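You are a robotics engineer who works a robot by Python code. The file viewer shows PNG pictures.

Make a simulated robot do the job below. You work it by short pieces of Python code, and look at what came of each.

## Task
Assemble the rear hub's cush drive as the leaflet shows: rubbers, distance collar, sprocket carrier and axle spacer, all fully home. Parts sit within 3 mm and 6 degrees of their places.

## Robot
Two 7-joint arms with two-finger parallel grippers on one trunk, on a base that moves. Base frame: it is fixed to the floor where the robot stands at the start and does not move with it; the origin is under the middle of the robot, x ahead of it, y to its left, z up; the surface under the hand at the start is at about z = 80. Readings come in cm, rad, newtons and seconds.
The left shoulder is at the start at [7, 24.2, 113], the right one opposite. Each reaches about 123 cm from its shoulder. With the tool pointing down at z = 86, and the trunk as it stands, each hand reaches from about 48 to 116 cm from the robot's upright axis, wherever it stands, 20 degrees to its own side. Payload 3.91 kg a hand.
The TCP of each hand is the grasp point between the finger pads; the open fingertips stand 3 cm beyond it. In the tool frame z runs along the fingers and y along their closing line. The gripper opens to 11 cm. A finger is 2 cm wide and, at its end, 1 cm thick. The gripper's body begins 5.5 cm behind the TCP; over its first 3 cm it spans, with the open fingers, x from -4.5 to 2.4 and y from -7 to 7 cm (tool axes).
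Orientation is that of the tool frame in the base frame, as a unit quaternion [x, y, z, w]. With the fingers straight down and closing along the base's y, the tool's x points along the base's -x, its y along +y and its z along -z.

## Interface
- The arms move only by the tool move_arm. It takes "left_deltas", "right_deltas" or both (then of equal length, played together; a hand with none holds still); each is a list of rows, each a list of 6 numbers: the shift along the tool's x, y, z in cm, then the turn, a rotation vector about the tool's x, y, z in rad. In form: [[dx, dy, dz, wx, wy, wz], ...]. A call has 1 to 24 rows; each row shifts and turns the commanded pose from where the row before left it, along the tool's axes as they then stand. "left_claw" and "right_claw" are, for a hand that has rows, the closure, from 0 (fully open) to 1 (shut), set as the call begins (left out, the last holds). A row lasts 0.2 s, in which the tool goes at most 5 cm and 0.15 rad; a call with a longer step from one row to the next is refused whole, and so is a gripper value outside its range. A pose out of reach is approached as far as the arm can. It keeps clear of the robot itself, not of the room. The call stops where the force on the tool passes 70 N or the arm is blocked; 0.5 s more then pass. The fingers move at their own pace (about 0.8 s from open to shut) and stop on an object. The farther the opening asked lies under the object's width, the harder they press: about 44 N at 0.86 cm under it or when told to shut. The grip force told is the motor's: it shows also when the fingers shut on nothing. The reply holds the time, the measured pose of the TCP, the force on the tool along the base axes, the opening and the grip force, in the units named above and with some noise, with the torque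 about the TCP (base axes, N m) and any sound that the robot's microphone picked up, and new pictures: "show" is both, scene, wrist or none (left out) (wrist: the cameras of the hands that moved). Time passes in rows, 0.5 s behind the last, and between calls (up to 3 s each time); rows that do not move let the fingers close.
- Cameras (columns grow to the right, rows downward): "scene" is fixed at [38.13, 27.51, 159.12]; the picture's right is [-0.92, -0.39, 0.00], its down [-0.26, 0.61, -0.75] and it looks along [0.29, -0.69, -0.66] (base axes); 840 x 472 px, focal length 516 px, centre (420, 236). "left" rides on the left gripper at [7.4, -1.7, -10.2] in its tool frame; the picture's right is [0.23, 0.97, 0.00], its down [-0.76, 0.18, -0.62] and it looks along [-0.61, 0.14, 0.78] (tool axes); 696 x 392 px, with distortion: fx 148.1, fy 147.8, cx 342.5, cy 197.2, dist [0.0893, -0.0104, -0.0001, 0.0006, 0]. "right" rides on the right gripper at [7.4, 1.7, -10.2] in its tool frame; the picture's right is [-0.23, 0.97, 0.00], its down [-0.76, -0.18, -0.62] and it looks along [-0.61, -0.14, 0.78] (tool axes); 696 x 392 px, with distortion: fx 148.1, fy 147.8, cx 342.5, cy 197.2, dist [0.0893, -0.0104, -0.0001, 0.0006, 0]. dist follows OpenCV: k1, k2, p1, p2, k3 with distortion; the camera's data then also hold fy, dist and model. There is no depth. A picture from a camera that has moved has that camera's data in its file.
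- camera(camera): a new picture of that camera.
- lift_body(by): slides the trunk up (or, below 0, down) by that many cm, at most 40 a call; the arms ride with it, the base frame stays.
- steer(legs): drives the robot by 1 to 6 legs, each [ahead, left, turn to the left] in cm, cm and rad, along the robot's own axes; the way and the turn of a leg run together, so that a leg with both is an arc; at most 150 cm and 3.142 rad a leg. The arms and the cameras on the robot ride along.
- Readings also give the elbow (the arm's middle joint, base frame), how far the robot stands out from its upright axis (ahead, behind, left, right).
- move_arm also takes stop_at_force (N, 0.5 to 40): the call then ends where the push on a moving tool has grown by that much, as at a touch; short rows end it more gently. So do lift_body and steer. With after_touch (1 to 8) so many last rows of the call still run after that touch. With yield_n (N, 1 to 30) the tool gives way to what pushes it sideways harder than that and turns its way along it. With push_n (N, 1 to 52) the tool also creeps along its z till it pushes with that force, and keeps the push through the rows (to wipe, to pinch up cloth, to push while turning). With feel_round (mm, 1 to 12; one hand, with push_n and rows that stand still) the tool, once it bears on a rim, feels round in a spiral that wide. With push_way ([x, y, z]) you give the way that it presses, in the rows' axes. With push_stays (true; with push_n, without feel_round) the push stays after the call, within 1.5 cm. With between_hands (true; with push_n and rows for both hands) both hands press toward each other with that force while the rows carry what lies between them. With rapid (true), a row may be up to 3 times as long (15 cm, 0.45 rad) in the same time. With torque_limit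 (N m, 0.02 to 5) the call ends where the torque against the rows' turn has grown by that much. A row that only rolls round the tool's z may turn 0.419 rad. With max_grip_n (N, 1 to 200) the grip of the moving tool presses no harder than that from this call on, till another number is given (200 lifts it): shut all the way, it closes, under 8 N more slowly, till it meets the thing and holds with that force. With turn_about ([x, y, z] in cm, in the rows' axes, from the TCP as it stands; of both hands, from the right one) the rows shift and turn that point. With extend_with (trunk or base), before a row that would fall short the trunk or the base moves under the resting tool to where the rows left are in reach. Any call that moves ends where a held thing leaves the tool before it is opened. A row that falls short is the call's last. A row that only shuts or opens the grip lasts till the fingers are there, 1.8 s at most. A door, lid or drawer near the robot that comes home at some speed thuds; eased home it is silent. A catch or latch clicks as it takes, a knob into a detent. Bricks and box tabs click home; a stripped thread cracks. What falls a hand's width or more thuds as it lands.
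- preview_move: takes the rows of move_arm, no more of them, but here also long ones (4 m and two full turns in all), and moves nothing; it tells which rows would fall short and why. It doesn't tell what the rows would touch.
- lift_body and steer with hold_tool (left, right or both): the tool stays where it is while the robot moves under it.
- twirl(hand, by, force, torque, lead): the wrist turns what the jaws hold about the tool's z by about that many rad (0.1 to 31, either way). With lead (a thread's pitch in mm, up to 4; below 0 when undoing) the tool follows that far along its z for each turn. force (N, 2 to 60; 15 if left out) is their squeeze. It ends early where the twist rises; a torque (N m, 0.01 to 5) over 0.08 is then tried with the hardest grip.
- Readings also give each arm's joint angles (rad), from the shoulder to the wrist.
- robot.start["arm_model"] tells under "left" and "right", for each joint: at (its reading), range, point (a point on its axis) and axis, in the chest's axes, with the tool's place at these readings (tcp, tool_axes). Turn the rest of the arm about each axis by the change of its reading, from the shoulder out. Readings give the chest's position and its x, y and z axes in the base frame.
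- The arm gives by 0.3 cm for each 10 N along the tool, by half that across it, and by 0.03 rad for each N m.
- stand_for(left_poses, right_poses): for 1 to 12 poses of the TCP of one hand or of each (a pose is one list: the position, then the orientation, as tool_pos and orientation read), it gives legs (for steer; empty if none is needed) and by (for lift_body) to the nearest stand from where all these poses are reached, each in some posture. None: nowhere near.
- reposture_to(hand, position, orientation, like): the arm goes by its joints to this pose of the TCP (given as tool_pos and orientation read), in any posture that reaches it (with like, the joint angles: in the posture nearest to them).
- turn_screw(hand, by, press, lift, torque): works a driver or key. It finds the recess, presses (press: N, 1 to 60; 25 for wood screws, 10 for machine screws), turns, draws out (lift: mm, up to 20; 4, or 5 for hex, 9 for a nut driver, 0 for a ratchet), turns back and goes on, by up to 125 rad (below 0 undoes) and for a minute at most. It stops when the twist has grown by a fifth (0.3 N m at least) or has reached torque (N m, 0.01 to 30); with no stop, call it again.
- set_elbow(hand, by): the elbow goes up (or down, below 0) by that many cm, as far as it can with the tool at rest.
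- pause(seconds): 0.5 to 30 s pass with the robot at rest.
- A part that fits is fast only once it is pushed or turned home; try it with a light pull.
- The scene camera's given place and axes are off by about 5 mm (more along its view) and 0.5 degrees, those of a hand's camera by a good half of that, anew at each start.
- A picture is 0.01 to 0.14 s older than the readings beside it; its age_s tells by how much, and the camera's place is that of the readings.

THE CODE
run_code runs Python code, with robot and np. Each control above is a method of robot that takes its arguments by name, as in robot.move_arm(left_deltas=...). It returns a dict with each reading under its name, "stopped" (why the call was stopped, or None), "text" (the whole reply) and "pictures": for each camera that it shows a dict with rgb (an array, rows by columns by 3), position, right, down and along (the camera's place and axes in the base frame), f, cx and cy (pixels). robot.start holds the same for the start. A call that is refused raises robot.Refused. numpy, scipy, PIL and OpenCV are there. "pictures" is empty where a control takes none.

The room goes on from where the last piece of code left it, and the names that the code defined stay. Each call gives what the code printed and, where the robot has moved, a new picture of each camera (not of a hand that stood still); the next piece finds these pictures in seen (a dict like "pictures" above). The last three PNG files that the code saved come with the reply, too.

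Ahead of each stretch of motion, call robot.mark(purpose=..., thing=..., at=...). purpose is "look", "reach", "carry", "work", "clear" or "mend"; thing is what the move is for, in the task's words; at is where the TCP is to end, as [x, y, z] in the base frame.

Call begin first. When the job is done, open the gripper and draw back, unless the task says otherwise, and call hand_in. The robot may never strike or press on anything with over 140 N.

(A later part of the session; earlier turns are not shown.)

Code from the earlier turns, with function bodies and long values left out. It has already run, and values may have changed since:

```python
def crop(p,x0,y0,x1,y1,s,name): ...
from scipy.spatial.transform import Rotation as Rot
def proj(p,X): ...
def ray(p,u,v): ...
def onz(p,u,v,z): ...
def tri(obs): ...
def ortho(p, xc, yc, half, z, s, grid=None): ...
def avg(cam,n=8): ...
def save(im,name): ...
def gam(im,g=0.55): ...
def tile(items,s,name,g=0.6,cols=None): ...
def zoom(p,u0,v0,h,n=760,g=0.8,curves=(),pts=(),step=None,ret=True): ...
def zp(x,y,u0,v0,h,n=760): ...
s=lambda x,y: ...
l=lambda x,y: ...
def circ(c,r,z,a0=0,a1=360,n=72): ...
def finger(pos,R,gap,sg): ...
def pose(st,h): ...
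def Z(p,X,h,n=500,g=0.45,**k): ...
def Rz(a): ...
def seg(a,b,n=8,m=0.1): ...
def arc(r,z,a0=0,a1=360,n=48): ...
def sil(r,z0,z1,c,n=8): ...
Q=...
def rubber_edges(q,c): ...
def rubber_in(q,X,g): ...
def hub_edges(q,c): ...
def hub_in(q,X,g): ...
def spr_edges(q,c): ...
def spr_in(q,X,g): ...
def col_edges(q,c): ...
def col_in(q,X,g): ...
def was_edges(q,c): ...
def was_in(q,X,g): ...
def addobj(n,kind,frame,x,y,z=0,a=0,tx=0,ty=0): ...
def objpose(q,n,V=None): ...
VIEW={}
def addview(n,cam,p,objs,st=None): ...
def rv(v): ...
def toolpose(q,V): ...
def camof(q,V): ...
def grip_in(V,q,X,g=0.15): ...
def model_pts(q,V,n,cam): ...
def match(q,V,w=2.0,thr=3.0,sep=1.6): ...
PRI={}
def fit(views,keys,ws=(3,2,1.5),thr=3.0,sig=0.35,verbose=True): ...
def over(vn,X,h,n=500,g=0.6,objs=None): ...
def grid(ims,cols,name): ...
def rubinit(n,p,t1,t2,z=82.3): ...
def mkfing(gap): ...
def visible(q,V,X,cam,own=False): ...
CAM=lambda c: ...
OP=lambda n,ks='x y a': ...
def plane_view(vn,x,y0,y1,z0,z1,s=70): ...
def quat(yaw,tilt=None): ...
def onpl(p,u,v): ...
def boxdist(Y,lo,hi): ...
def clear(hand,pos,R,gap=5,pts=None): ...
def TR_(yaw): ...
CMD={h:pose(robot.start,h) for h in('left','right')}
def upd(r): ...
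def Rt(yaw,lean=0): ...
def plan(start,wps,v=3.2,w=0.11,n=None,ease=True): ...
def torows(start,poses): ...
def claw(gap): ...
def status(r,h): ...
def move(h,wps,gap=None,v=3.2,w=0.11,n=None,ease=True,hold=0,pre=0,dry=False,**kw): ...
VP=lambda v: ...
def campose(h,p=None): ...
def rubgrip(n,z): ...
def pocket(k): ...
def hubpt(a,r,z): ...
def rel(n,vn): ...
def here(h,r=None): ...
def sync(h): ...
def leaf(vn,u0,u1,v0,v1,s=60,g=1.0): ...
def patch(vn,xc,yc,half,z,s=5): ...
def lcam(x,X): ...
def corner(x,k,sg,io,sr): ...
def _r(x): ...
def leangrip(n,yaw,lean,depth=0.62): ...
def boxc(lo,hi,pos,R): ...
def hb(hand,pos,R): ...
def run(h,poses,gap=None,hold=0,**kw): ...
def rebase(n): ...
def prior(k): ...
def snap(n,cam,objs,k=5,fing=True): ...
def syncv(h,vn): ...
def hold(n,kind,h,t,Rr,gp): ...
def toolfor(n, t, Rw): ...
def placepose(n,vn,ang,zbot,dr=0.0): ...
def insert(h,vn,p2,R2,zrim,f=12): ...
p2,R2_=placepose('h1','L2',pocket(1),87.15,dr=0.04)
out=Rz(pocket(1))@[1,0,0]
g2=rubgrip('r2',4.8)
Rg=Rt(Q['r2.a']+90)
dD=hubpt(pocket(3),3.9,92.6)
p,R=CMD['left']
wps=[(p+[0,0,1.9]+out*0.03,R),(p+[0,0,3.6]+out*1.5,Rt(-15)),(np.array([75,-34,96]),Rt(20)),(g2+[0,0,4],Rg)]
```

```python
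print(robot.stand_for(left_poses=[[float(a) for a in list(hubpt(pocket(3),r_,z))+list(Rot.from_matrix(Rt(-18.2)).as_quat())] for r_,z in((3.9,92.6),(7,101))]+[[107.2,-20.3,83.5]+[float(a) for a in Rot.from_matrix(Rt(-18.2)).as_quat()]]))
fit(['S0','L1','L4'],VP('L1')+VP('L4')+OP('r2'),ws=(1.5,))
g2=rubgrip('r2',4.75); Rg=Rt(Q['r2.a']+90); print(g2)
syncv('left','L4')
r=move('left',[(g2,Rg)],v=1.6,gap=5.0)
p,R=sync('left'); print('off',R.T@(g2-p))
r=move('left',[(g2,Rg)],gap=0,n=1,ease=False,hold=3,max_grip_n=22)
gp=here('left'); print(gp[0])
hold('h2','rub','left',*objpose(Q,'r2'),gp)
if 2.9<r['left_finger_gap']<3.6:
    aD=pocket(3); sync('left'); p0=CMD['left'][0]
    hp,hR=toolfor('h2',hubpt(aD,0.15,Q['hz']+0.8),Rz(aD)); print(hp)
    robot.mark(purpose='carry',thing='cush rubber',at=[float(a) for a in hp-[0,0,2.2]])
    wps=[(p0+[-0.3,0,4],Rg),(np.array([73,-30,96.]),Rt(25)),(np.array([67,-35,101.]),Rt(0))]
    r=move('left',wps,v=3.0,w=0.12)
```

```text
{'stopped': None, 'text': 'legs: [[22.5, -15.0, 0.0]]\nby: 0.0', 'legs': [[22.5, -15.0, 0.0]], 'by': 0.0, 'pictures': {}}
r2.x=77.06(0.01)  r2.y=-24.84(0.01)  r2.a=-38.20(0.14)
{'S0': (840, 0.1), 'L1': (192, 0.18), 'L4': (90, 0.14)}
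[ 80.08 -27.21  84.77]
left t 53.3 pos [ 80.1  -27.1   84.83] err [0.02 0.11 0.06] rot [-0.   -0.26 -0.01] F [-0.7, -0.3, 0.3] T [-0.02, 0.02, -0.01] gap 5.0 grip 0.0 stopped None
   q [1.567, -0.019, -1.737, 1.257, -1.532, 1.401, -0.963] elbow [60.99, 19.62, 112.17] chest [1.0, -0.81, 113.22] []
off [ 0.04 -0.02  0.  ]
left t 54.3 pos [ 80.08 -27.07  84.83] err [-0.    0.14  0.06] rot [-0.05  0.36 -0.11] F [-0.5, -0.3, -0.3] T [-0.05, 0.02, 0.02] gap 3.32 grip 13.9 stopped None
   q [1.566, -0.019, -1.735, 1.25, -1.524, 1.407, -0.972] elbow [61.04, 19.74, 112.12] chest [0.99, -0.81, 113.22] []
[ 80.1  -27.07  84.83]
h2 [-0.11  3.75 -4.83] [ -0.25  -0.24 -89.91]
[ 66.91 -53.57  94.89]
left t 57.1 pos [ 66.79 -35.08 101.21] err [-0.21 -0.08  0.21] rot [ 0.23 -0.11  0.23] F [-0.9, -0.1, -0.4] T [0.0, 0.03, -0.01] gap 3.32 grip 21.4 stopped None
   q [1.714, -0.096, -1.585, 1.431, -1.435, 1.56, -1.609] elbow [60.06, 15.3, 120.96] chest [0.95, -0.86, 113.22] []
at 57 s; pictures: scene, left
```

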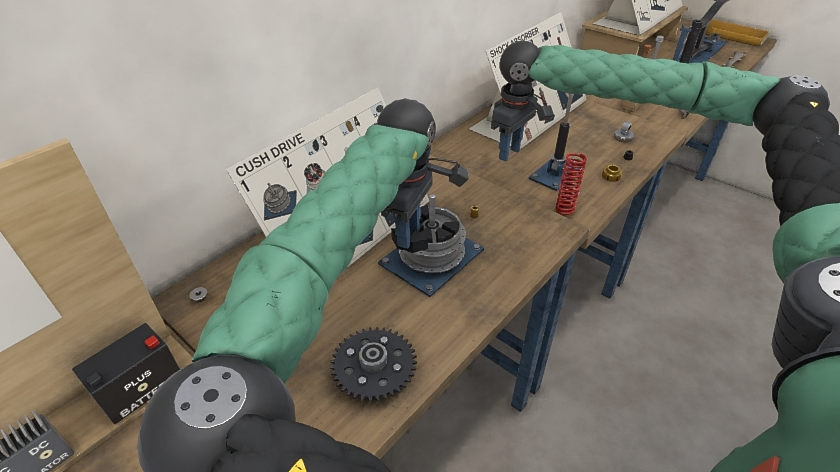

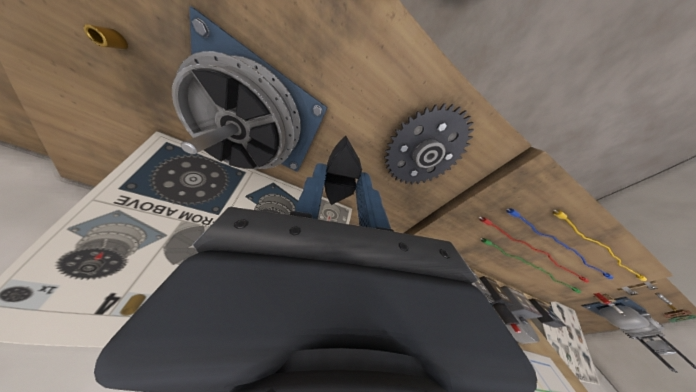

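```python
r=upd(robot.steer(legs=[[10.0,0.0,-0.25]],hold_tool='both'))
print(r['text'])
snap('L5','left',['hub','h2','pA','pB','pC','spr','col'])
fit(['L5'],VP('L5'),ws=(4,3,2)); print(np.array([Q[k] for k in VP('L5')]))
grid([over('L5','hub',85,800,0.6),over('L5',(390,160),90,800,0.6)],2,'a.png')
```

```text
t: 59.7
left_tool_pos: [66.88, -35.52, 101.1]
left_orientation: [0.0, 1.0, 0.0, 0.002]
left_contact_force: [-0.4, -0.1, -0.6]
left_wrist_torque: [0.02, 0.0, 0.0]
left_finger_gap: 3.32
left_gripper_force: 21.3
left_joint angles: [1.733, 0.208, -1.597, 1.81, -1.428, 1.536, -1.29]
left_elbow: [76.12, 14.46, 121.85]
right_tool_pos: [58.77, -75.3, 96.85]
right_orientation: [0.157, 0.987, -0.005, 0.004]
right_contact_force: [0.8, -0.3, -0.1]
right_wrist_torque: [0.01, 0.0, 0.01]
right_finger_gap: 3.87
right_gripper_force: 0.1
right_joint angles: [1.307, 1.424, -1.21, 1.892, 1.546, -1.67, 0.52]
right_elbow: [8.47, -81.02, 111.37]
trunk travel left (down, up): [-57.7, 36.3]
robot x, y, heading: [10.42, -1.06, -0.256]
stands out: [70.9, 27.0, 37.5, 86.1]
chest position: [11.06, -2.0, 113.1]
chest axes: [[0.968, -0.2509, -0.0092], [0.251, 0.968, 0.0051], [0.0076, -0.0072, 0.9999]]

{'L5': (720, 0.24)}
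[-0.03  0.08 -0.04 -0.02 -0.1   0.06]
at 60 s; pictures: scene, a.png
```

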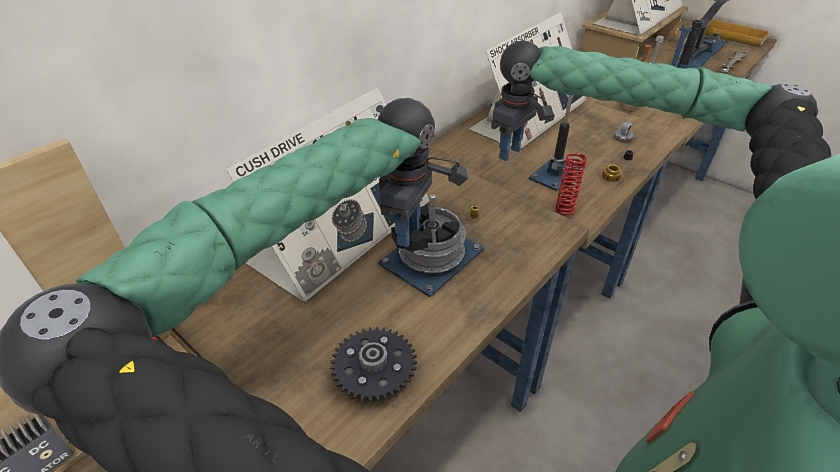

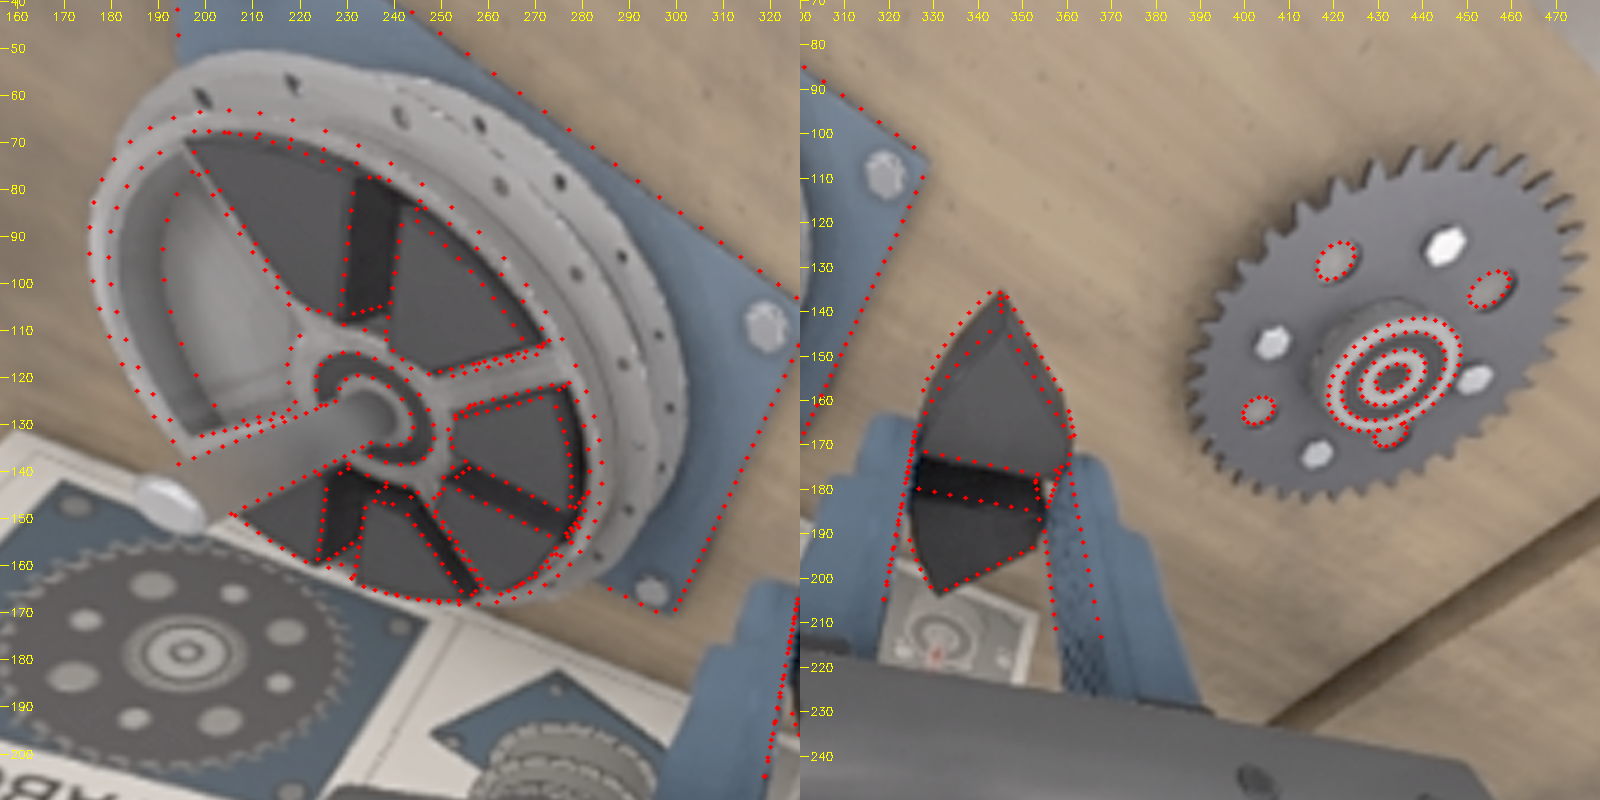

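```python
PRI.update({'h2.z':(Q['h2.z'],0.05),'h2.tx':(0,0.4),'h2.ty':(0,0.8)})
fit(['L5'],VP('L5')+OP('h2','x y z a tx ty')+OP('pB','x y z a'),ws=(2,1.5))
Q['h2.tx']=Q['h2.ty']=0
syncv('left','L5'); aD=pocket(3); outD=Rz(aD)@[1,0,0]
hp,hR=toolfor('h2',hubpt(aD,0.2,Q['hz']+1.2),Rz(aD)); print(hp)
wps=[(np.array([66.8,-43,103.2]),Rt(-7)),(np.array([66.5,-53,103.2]),Rt(-16)),(hp+outD*1.3+[0,0,4.5],hR),(hp,hR)]
print(np.array([a for a,_ in plan(CMD['left'],wps,2.6)]))
move('left',wps,v=2.6,dry=True)
r=move('left',wps,v=2.6)
snap('L6','left',['hub','h2','pA','pB','pC','col'])
fit(['L6'],VP('L6'),ws=(3,2))
fit(['L5','L6'],VP('L5')+VP('L6')+OP('h2','x y z a tx ty'),ws=(1.5,))
print(np.array([Q[k] for k in VP('L6')]), rel('h2','L6'))
p2,R2_=placepose('h2','L6',aD,87.15,dr=0.04)
grid([over('L6',(365,160),75,900,0.6)],1,'a.png')
```

```text
h2.x=-0.02(0.03)  h2.y=3.83(0.01)  h2.z=-4.81(0.03)  h2.a=-89.91(0.28)  h2.tx=-0.20(0.34)  h2.ty=-0.47(0.39)  pB.x=67.52(0.05)  pB.y=-49.50(0.04)  pB.z=88.82(0.09)  pB.a=71.94(0.29)
{'L5': (701, 0.2)}
[ 66.77 -53.64  95.29]
[[ 66.92 -35.99 101.31]
 [ 66.9  -37.7  102.  ]
 [ 66.86 -40.02 102.77]
 [ 66.81 -42.35 103.18]
 [ 66.76 -44.82 103.2 ]
 [ 66.69 -47.5  103.2 ]
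 [ 66.61 -50.1  103.2 ]
 [ 66.53 -52.27 103.2 ]
 [ 66.44 -53.88 102.52]
 [ 66.37 -54.87  99.91]
 [ 66.47 -54.67  97.66]
 [ 66.68 -54.    95.89]
 [ 66.77 -53.64  95.29]]
13 rows; max 2.795468192327099 0.0377637307012001 leaflet 15.4
every row is in reach
left t 62.5 pos [ 66.79 -53.76  95.37] err [ 0.02 -0.12  0.08] rot [-0.02 -0.11  0.24] F [-0.1, 0.2, -0.3] T [0.02, 0.0, 0.01] gap 3.32 grip 21.9 stopped None
   q [1.653, -0.129, -1.627, 1.382, -1.489, 1.517, -1.695] elbow [71.59, -3.07, 117.36] chest [10.9, -2.19, 113.06] []

{'L6': (378, 0.29)}
h2.x=-0.04(0.02)  h2.y=3.82(0.01)  h2.z=-4.81(0.03)  h2.a=-89.98(0.23)  h2.tx=-0.58(0.31)  h2.ty=-0.32(0.31)
{'L5': (700, 0.2), 'L6': (367, 0.24)}
[-0.01  0.02 -0.01 -0.03  0.11  0.07] (array([ 67.95, -50.09,  90.5 ]), np.float64(-107.93343546013588), array([-0.  ,  0.01,  1.  ]))
shift [ 0.04  0.25 -3.39] turn -0.28
at 63 s; pictures: scene, left, a.png
```

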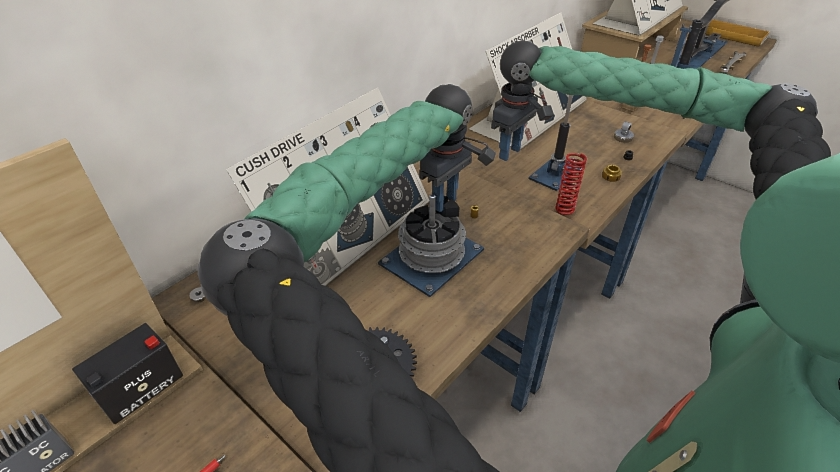

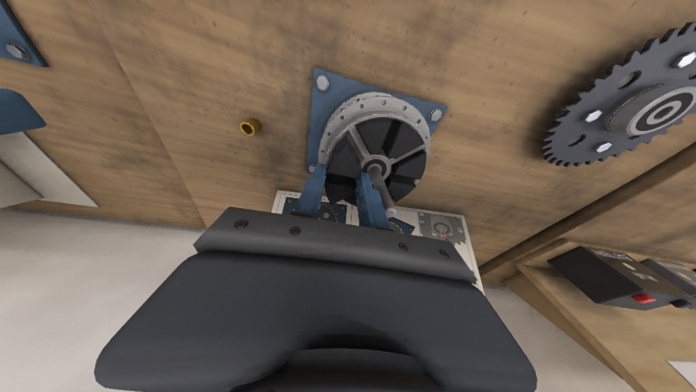

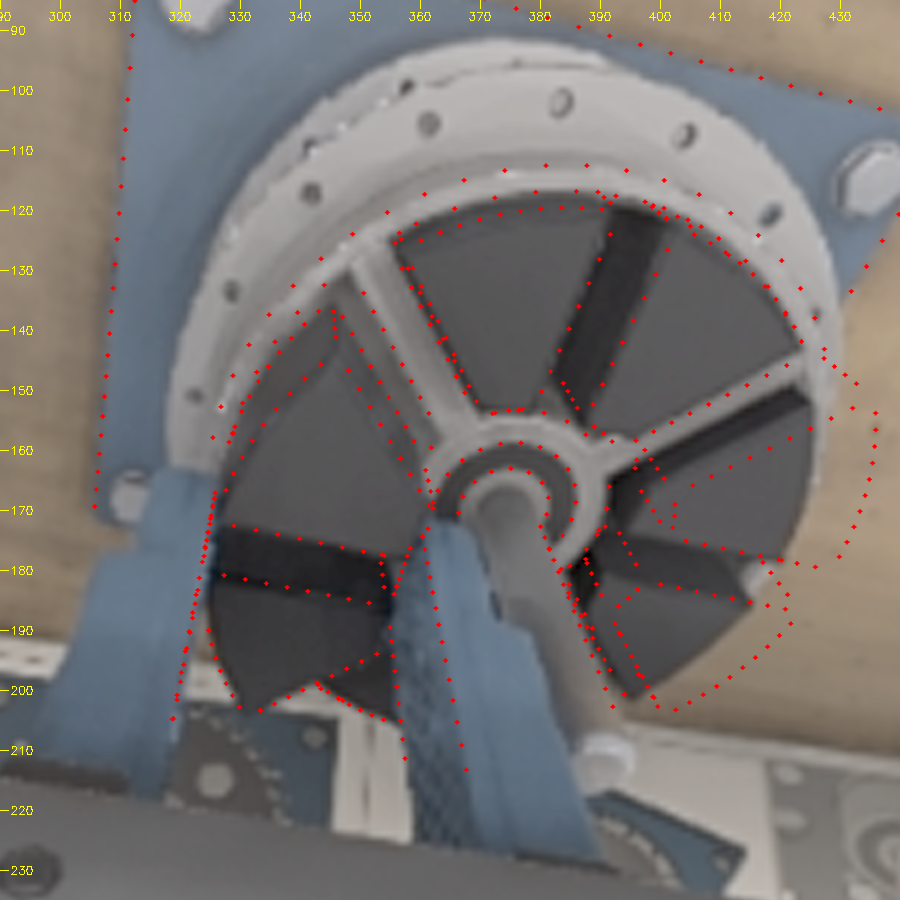

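```python
addobj('pB','rub','world',Q['hx'],Q['hy'],87.85,pocket(1))
fit(['L5','L6'],VP('L5')+VP('L6')+OP('pB','x y z a'),ws=(2,1.5))
p2,R2_=placepose('h2','L6',aD,87.15,dr=0.04)
r=insert('left','L6',p2,R2_,p2[2]+(Q['hz']+0.5-87.15),f=15)
snap('L7','left',['hub','h2','pA','pB','pC','col'])
fit(['L7'],VP('L7'),ws=(3,2,1.5))
print(np.array([Q[k] for k in VP('L7')]), toolpose(Q,VIEW['L7'])[0], rel('h2','L7'))
grid([over('L7',(370,165),75,900,0.6)],1,'a.png')
```

```text
pB.x=68.00(0.02)  pB.y=-49.89(0.01)  pB.z=87.83(0.02)  pB.a=71.96(0.23)
{'L5': (714, 0.2), 'L6': (425, 0.21)}
shift [ 0.04  0.25 -3.41] turn -0.28
left t 65.2 pos [ 66.82 -53.51  92.62] err [-0.03 -0.03  0.7 ] rot [ 0.24 -0.04 -0.19] F [0.2, -3.4, 3.5] T [-0.06, 0.02, 0.04] gap 3.32 grip 21.6 stopped stopped in row 9 (left hand): the force on the tool changed by as much as was asked; the commanded pose now lies on the row's line, as far along as the tool got
   q [1.627, -0.124, -1.648, 1.389, -1.51, 1.494, -1.7] elbow [72.09, -3.06, 115.82] chest [10.86, -2.2, 113.05] []

{'L7': (409, 0.22)}
[ 0.01  0.02 -0.03 -0.12  0.12  0.03] [ 66.8  -53.45  92.58] (array([ 67.96, -49.82,  87.77]), np.float64(-108.42096714516545), array([-0.  ,  0.01,  1.  ]))
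at 65 s; pictures: scene, left, a.png
```

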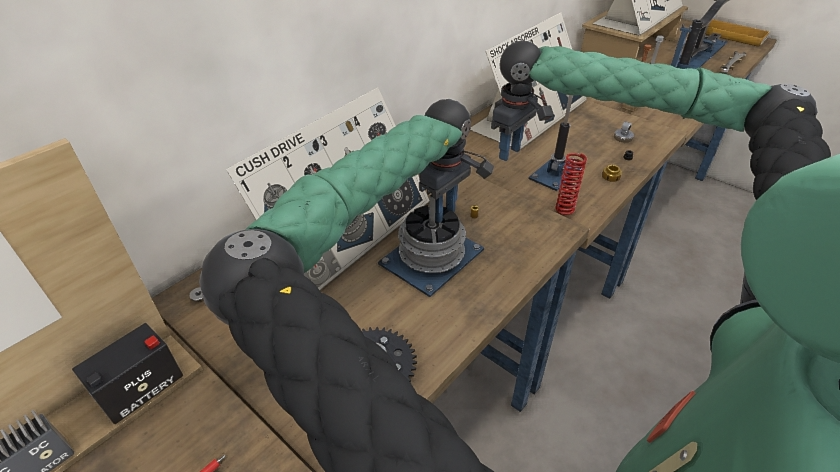

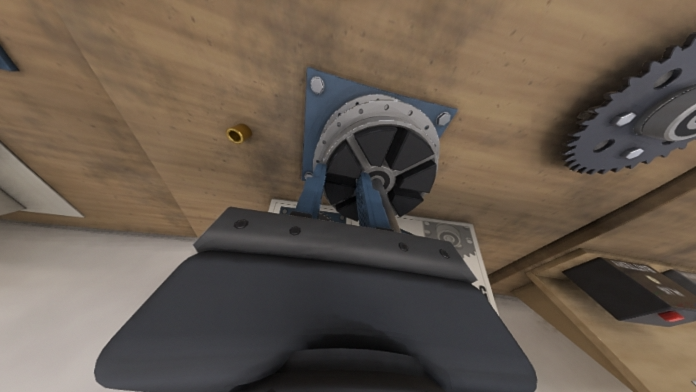

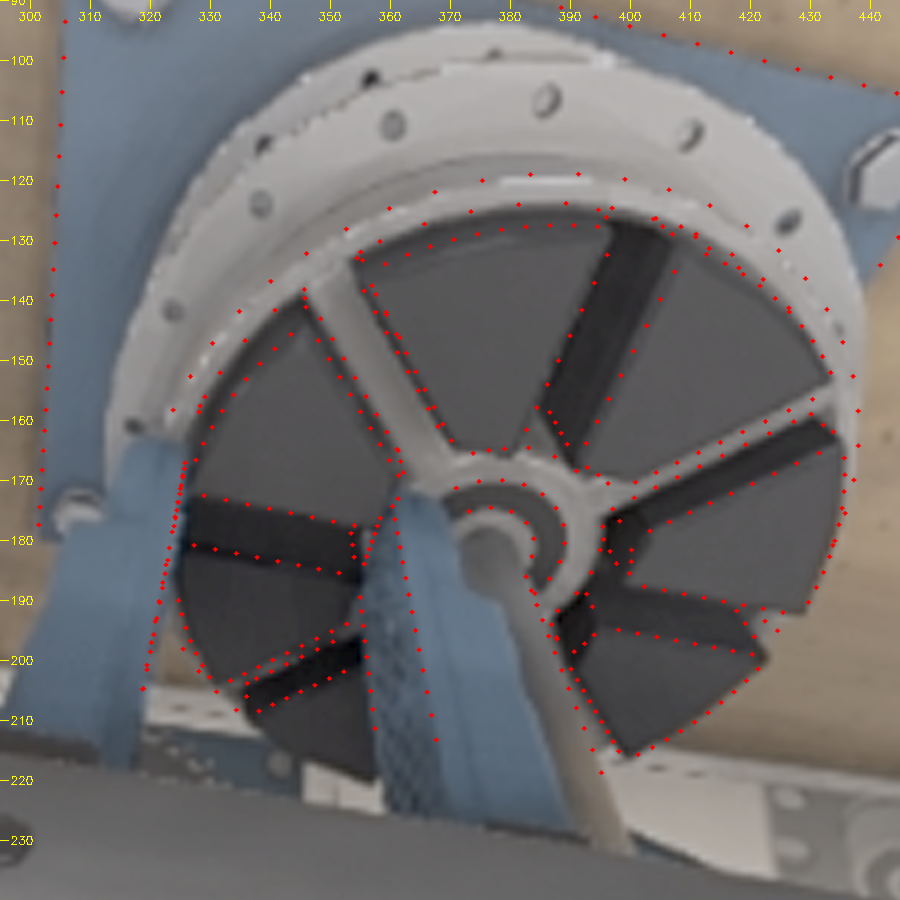

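```python
p,R=syncv('left','L7'); out=outD
robot.mark(purpose='clear',thing='cush rubber',at=[float(a) for a in p+[0,0,9]])
r=move('left',[(p+out*0.17+[0,0,0.05],R)],gap=3.72,n=1,ease=False,hold=2)
p,R=CMD['left']
gs=np.array([Q['spr.x'],Q['spr.y'],86.2]); Rs=Rt(Q['spr.a']-45)
wps=[(p+[0,0,1.9]+out*0.03,R),(p+[0,0,5]+out*0.7,R),(p+[0,0,8.3]+out*0.5,R),(np.array([66.3,-47,102.3]),Rt(-22)),(np.array([66.4,-28,98.5]),Rt(-36)),(gs+[0,0,4.6],Rs)]
print(np.array([a for a,_ in plan(CMD['left'],wps,3.0)]))
move('left',wps,v=3.0,dry=True)
robot.mark(purpose='reach',thing='sprocket carrier',at=[float(a) for a in gs])
r=move('left',wps,v=3.0)
addobj('pD','rub','world',Q['hx'],Q['hy'],87.85,pocket(3))
RB=['pA','pB','pC','pD']
addview('S5','scene',avg('scene'),['hub']+RB)
snap('L8','left',['hub','spr']+RB)
snap('R13','right',['hub','col']+RB)
fit(['L8','R13'],VP('L8')+VP('R13'),ws=(3,2))
fit(['S5','R13','L8'],VP('L8')+VP('R13')+sum([OP(n,'x y z a') for n in RB],[]),ws=(2,1.5))
grid([over('S5',(432,222),35,700,0.5,objs=RB),over('L8','spr',90,700,0.7),over('R13','hub',90,700,0.6)],3,'a.png')
```

```text
left t 65.9 pos [ 66.92 -53.63  92.76] err [ 0.17 -0.01  0.13] rot [ 0.23 -0.02  0.02] F [0.0, -0.8, -0.8] T [0.01, 0.04, 0.02] gap 3.7 grip 0.0 stopped None
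   q [1.627, -0.127, -1.648, 1.386, -1.51, 1.494, -1.702] elbow [71.88, -3.23, 115.55] chest [10.89, -2.2, 113.06] []
[[ 66.75 -53.62  93.37]
 [ 66.68 -53.82  95.55]
 [ 66.54 -54.27  98.54]
 [ 66.59 -54.   101.08]
 [ 66.46 -51.59 101.89]
 [ 66.31 -47.94 102.28]
 [ 66.3  -44.94 102.24]
 [ 66.31 -41.96 101.97]
 [ 66.32 -38.95 101.5 ]
 [ 66.34 -35.97 100.88]
 [ 66.36 -33.06 100.13]
 [ 66.38 -30.28  99.29]
 [ 66.4  -27.68  98.38]
 [ 66.42 -25.23  97.07]
 [ 66.45 -22.9   95.27]
 [ 66.48 -20.69  93.12]
 [ 66.5  -19.11  91.39]
 [ 66.5  -18.59  90.8 ]]
18 rows; max 3.67273106171031 0.03715510158437781 leaflet 14.5
every row is in reach
left t 70.1 pos [ 66.66 -18.47  90.47] err [ 0.16  0.12 -0.33] rot [-0.15 -0.06  0.19] F [0.3, 0.2, 0.5] T [-0.03, -0.01, 0.03] gap 3.7 grip 0.0 stopped None
   q [1.585, 0.518, -1.656, 2.119, -1.611, 1.491, -2.039] elbow [75.95, 31.07, 113.78] chest [11.0, -2.11, 113.4] []

{'L8': (167, 0.2), 'R13': (363, 0.35)}
pA.x=67.98(0.01)  pA.y=-49.83(0.02)  pA.z=87.79(0.01)  pA.a=-18.37(0.19)  pB.x=68.04(0.03)  pB.y=-49.93(0.02)  pB.z=87.79(0.01)  pB.a=72.29(0.37)  pC.x=67.81(0.01)  pC.y=-49.79(0.03)  pC.z=87.88(0.01)  pC.a=162.19(0.37)  pD.x=68.01(0.02)  pD.y=-49.85(0.01)  pD.z=87.81(0.01)  pD.a=251.39(0.24)
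{'S5': (401, 0.12), 'R13': (365, 0.23), 'L8': (167, 0.2)}
at 70 s; pictures: scene, left
```

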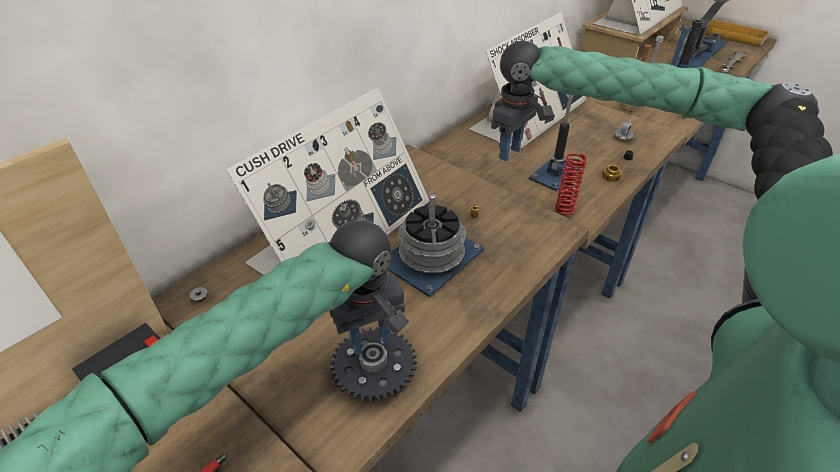

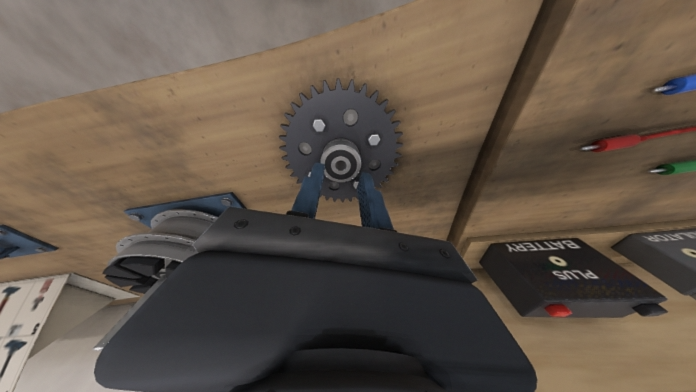

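View /workdir/runs/start0/a.png

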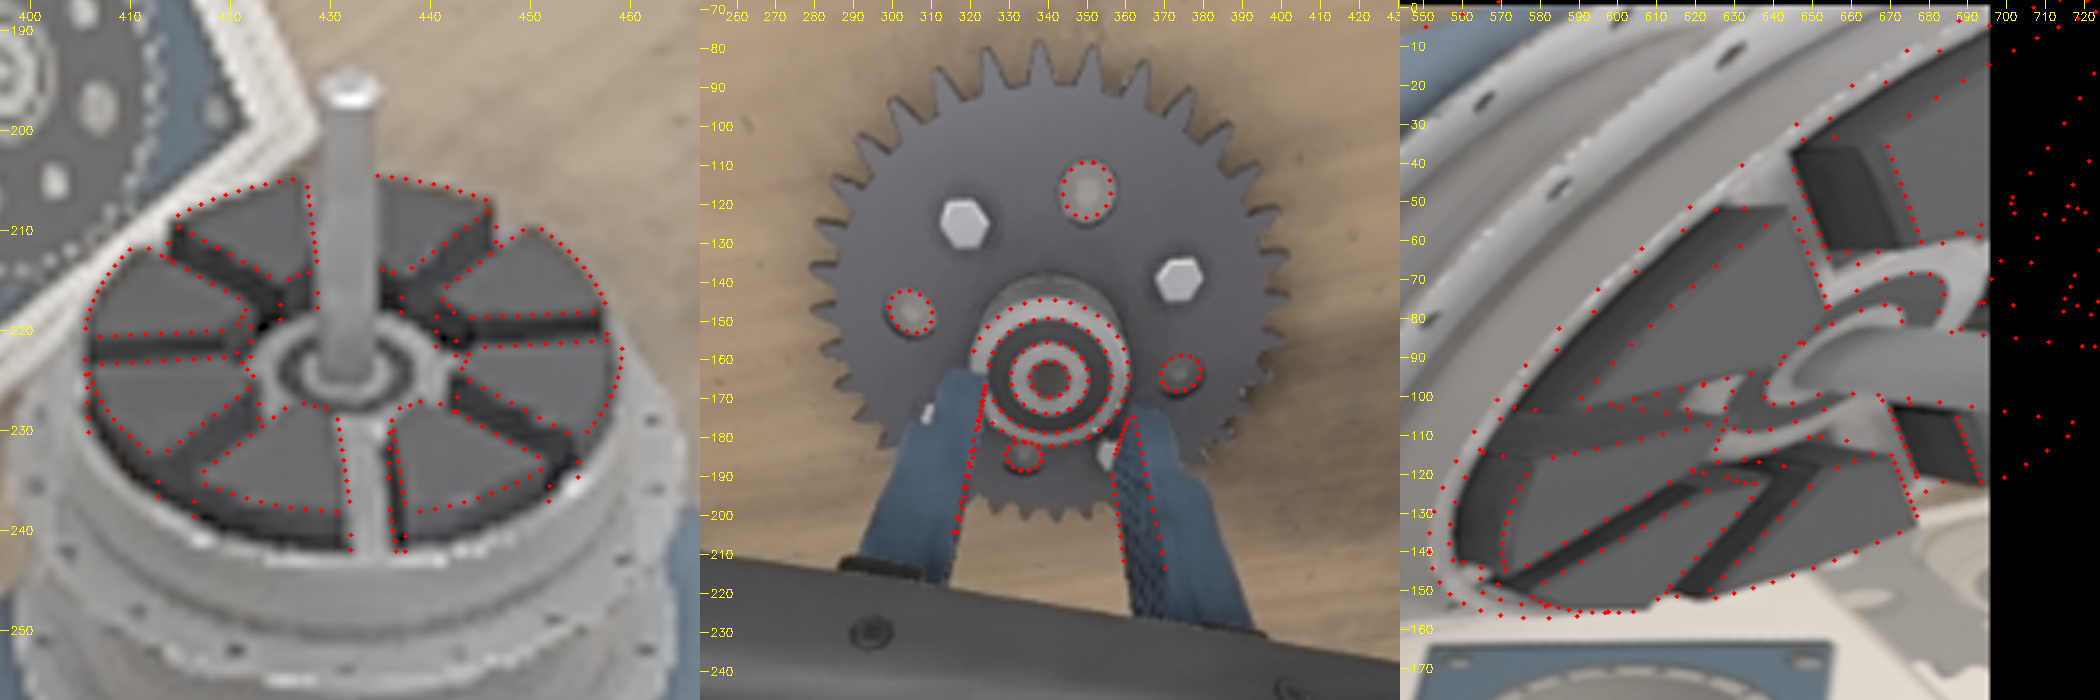

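```python
cv=lambda v:camof(Q,VIEW[v])
print(tri([(cv('S0'),431.9,195.6),(cv('R9'),401.3,188.0),(cv('R10'),409.5,200.5),(cv('L2'),286.8,197.5)]))
fit(['S0','R1','R2','R13','L6','L7'],OP('col','x y')+['cr','ch','ci'],ws=(1.5,))
gc=np.array([Q['col.x'],Q['col.y'],84.05]); Rc_=Rt(-18.2)
syncv('right','R13')
robot.mark(purpose='reach',thing='distance collar',at=[float(a) for a in gc])
r=move('right',[(gc+[-1.2,-1.8,6.5],Rc_),(gc+[0,0,2.8],Rc_)],v=2.5,gap=3.6)
snap('R14','right',['hub','col']+RB)
fit(['R14'],VP('R14'),ws=(3,2,1.5)); print(np.array([Q[k] for k in VP('R14')]))
grid([over('R14','col',35,700,0.7)],1,'a.png')
```

```text
(array([ 68.02, -49.82,  96.87]), [array([ 0.1, -0.1]), array([-0.9, -0.8]), array([ 1.1, -0.4]), array([-0.7,  0.1])])
col.x=63.81(0.01)  col.y=-67.07(0.01)  cr=0.93(0.01)  ch=2.46(0.02)  ci=0.61(0.01)
{'S0': (840, 0.1), 'R1': (199, 0.12), 'R2': (150, 0.2), 'R13': (361, 0.2), 'L6': (423, 0.2), 'L7': (412, 0.25)}
right t 72.0 pos [ 63.77 -67.18  86.79] err [-0.04 -0.11 -0.06] rot [0.   0.   0.01] F [-0.4, -0.5, -0.7] T [0.02, -0.01, 0.02] gap 3.58 grip 0.0 stopped None
   q [1.222, 1.295, -1.293, 1.911, 1.456, -1.545, 0.668] elbow [15.05, -80.46, 108.22] chest [11.05, -2.07, 113.36] []

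{'R14': (182, 0.2)}
[-0.08  0.01 -0.04  0.05  0.09  0.01]
at 72 s; pictures: scene, right, a.png
```

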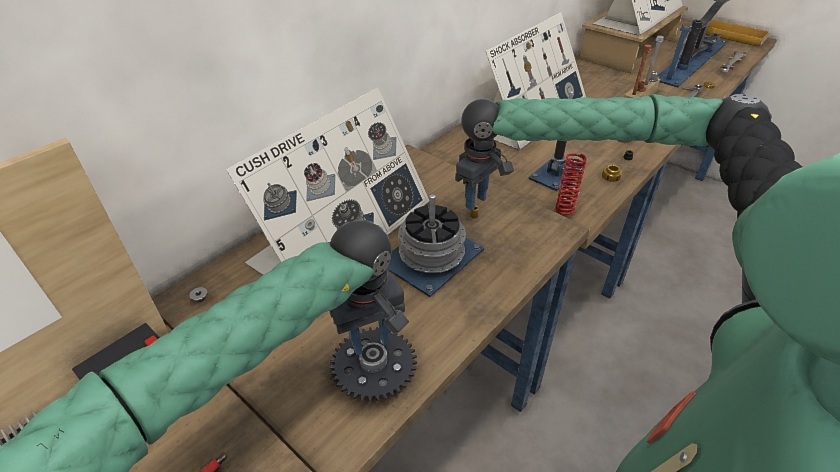

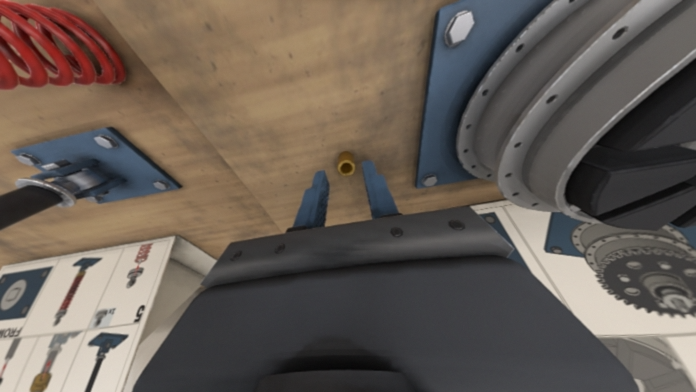

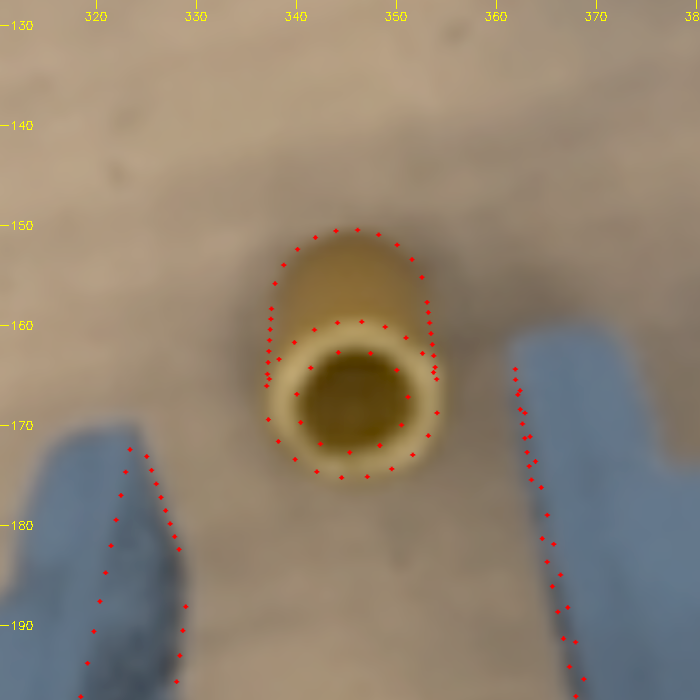

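```python
Q['az']=96.87
syncv('right','R14')
r=move('right',[(gc,Rc_)],v=1.4)
p,R=sync('right'); print('off',R.T@(gc-p))
r=move('right',[(gc,Rc_)],gap=0,n=1,ease=False,hold=4,max_grip_n=22)
gp=here('right'); print(gp[0])
hold('hc','col','right',*objpose(Q,'col'),gp); Q['hc.y']=0
if 1.5<r['right_finger_gap']<2.1:
    sync('right'); p0=CMD['right'][0]
    ax=np.array([Q['hx'],Q['hy'],0]); hp=ax+[0,0,Q['az']+0.8-Q['hc.z']]-Rz(-18.2)@[Q['hc.x'],0,0]; print(hp)
    robot.mark(purpose='carry',thing='distance collar',at=[float(a) for a in ax+[0,0,93.3]])
    wps=[(p0+[0,0,5],Rc_),(np.array([64.8,-63,98.]),Rc_),(np.array([66.8,-54.5,103.]),Rc_),(hp,Rc_)]
    r=move('right',wps,v=3.0)
    snap('R15','right',['hub','hc']+RB)
    PRI.update({'hc.z':(Q['hc.z'],0.05),'hc.tx':(0,0.5),'hc.ty':(0,0.8)})
    fit(['R15'],VP('R15')+OP('hc','x y z'),ws=(3,2,1.5)); print(np.array([Q[k] for k in VP('R15')]))
    print(rel('hc','R15'),ax)
    addview('S6','scene',avg('scene'),['hub']+RB)
    grid([over('R15',(345,165),50,800,0.7),zoom(cv('S6'),432,190,25,800)],2,'a.png')
```

```text
right t 73.2 pos [ 63.81 -66.97  84.15] err [-0.   0.1  0.1] rot [-0.   -0.    0.01] F [-0.6, -0.4, -0.8] T [0.02, 0.0, 0.0] gap 3.58 grip 0.1 stopped None
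   q [1.187, 1.29, -1.304, 1.906, 1.431, -1.504, 0.67] elbow [14.96, -80.38, 107.48] chest [11.05, -2.07, 113.36] []
off [-0.06 -0.03  0.11]
right t 74.5 pos [ 63.82 -67.07  84.04] err [ 0.01 -0.   -0.01] rot [ 0.17 -0.38  0.14] F [-0.2, -0.6, -0.3] T [0.0, 0.01, -0.02] gap 1.8 grip 20.5 stopped None
   q [1.183, 1.292, -1.302, 1.906, 1.429, -1.496, 0.668] elbow [14.94, -79.96, 107.4] chest [11.08, -2.01, 113.38] []
[ 63.85 -67.09  84.02]
hc [-0.06 -0.01 -4.  ] [-0.25  0.29 18.09]
[ 68.08 -49.83 101.67]
right t 77.4 pos [ 68.35 -49.73 101.55] err [ 0.27  0.1  -0.12] rot [-0.1   0.13 -0.44] F [-1.1, 0.3, -0.5] T [-0.01, 0.01, 0.0] gap 1.8 grip 20.9 stopped None
   q [1.391, 1.058, -1.192, 2.032, 1.581, -1.808, 1.03] elbow [28.02, -77.7, 109.4] chest [11.16, -1.88, 113.39] []
hc.x=-0.10(0.03)  hc.y=-0.03(0.02)  hc.z=-3.99(0.05)
{'R15': (498, 0.24)}
[-0.03 -0.01 -0.16  0.02  0.07 -0.09]
(array([ 68.1 , -49.8 ,  97.48]), np.float64(-0.6339320614799635), array([0.01, 0.  , 1.  ])) [ 68.02 -49.81   0.  ]
at 77 s; pictures: scene, right, a.png
```

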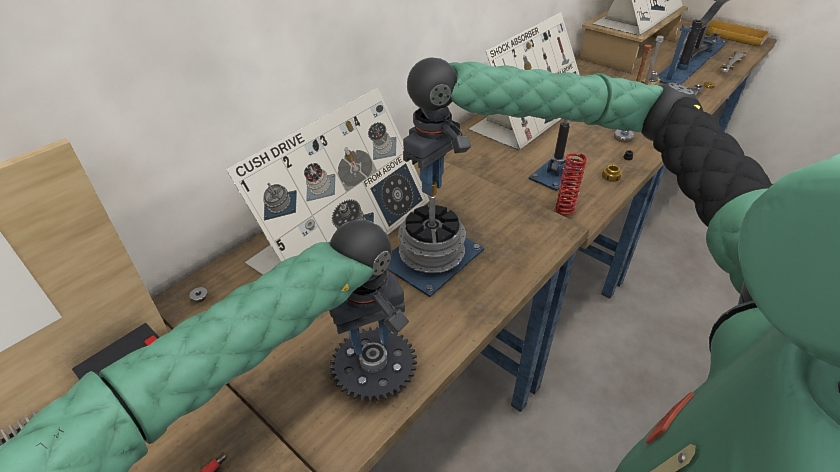

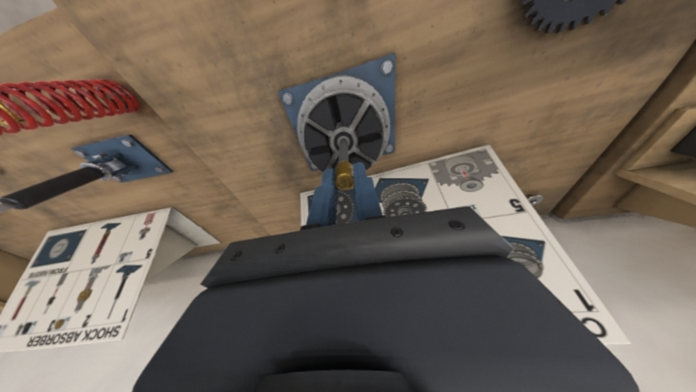

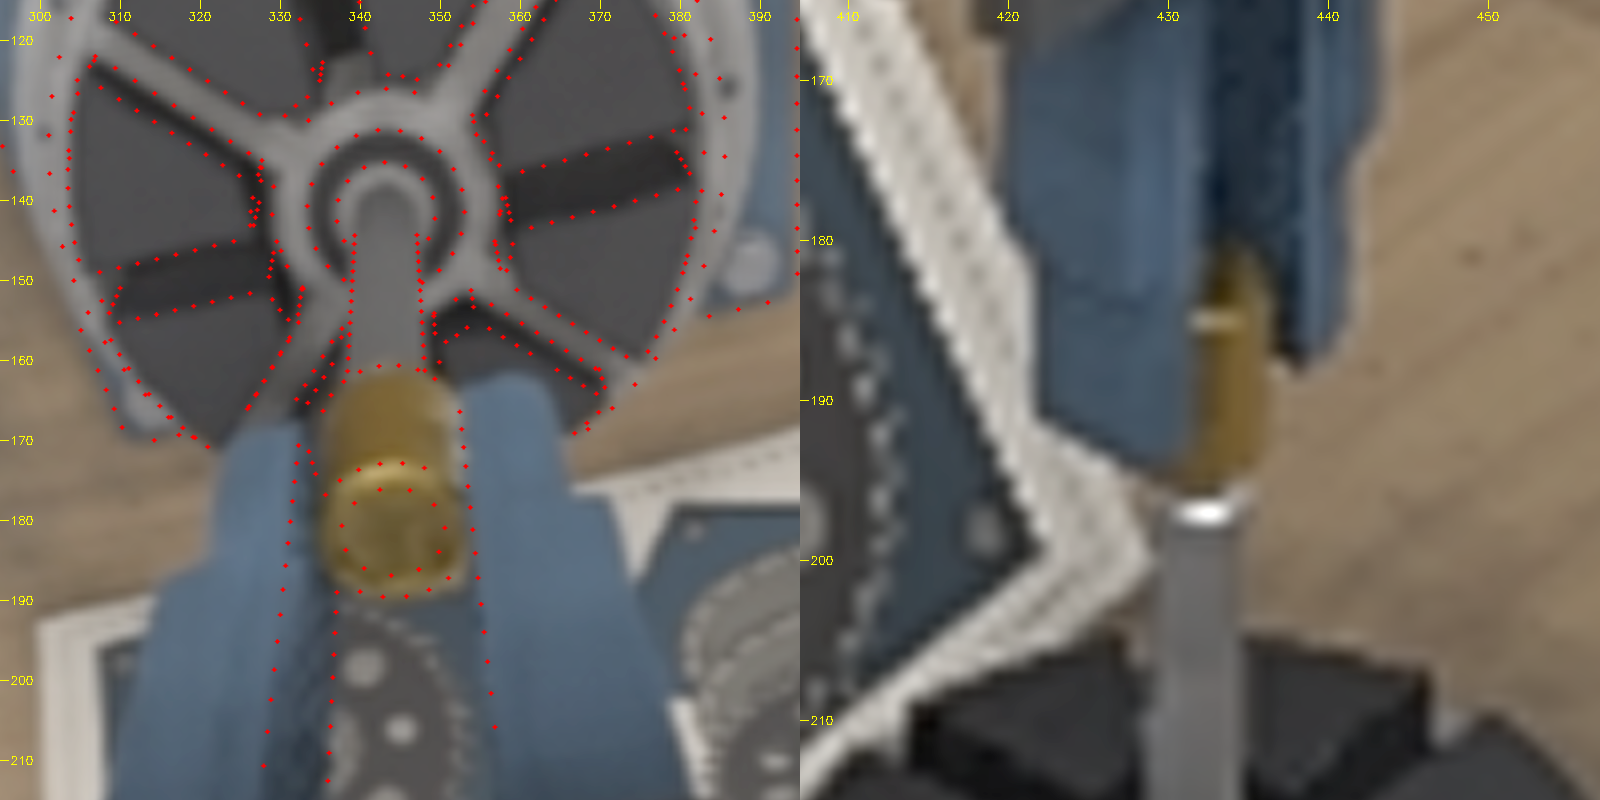

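```python
p,R=syncv('right','R15'); t,_,_=rel('hc','R15'); d=ax-t; d[2]=0
Rv=Rt(-18.5); top=p+d+[0,0,-0.2]
zs=[0.3,0.6,0.9,1.2,1.7,2.2,2.7,3.2,3.7,4.2,4.7,5.2,5.7,6.2,6.7,7.2,7.6,7.9,8.2,8.5,8.8]
r=run('right',[(top,R)]+[(top-[0,0,z],R) for z in zs],stop_at_force=14)
snap('R16','right',['hub','hc']+RB)
fit(['R16'],VP('R16'),ws=(3,2,1.5)); print(np.array([Q[k] for k in VP('R16')])); print(rel('hc','R16'))
grid([over('R16',(345,175),55,800,0.7),zoom(avg('scene'),432,215,25,800)],2,'a.png')
```

```text
right t 82.1 pos [ 68.13 -49.64  93.14] err [-0.01  0.17  0.67] rot [-0.08 -0.32  0.09] F [1.0, -0.3, 10.2] T [-0.03, -0.01, -0.02] gap 1.83 grip 21.3 stopped None
   q [1.285, 1.073, -1.239, 2.044, 1.475, -1.698, 1.014] elbow [26.53, -77.79, 106.46] chest [11.11, -1.74, 113.59] []

{'R16': (342, 0.3)}
[-0.06 -0.13 -0.1   0.05  0.12 -0.06]
(array([ 67.95, -49.81,  89.07]), np.float64(-0.6221859627589925), array([0.01, 0.  , 1.  ]))
at 82 s; pictures: scene, right, a.png
```

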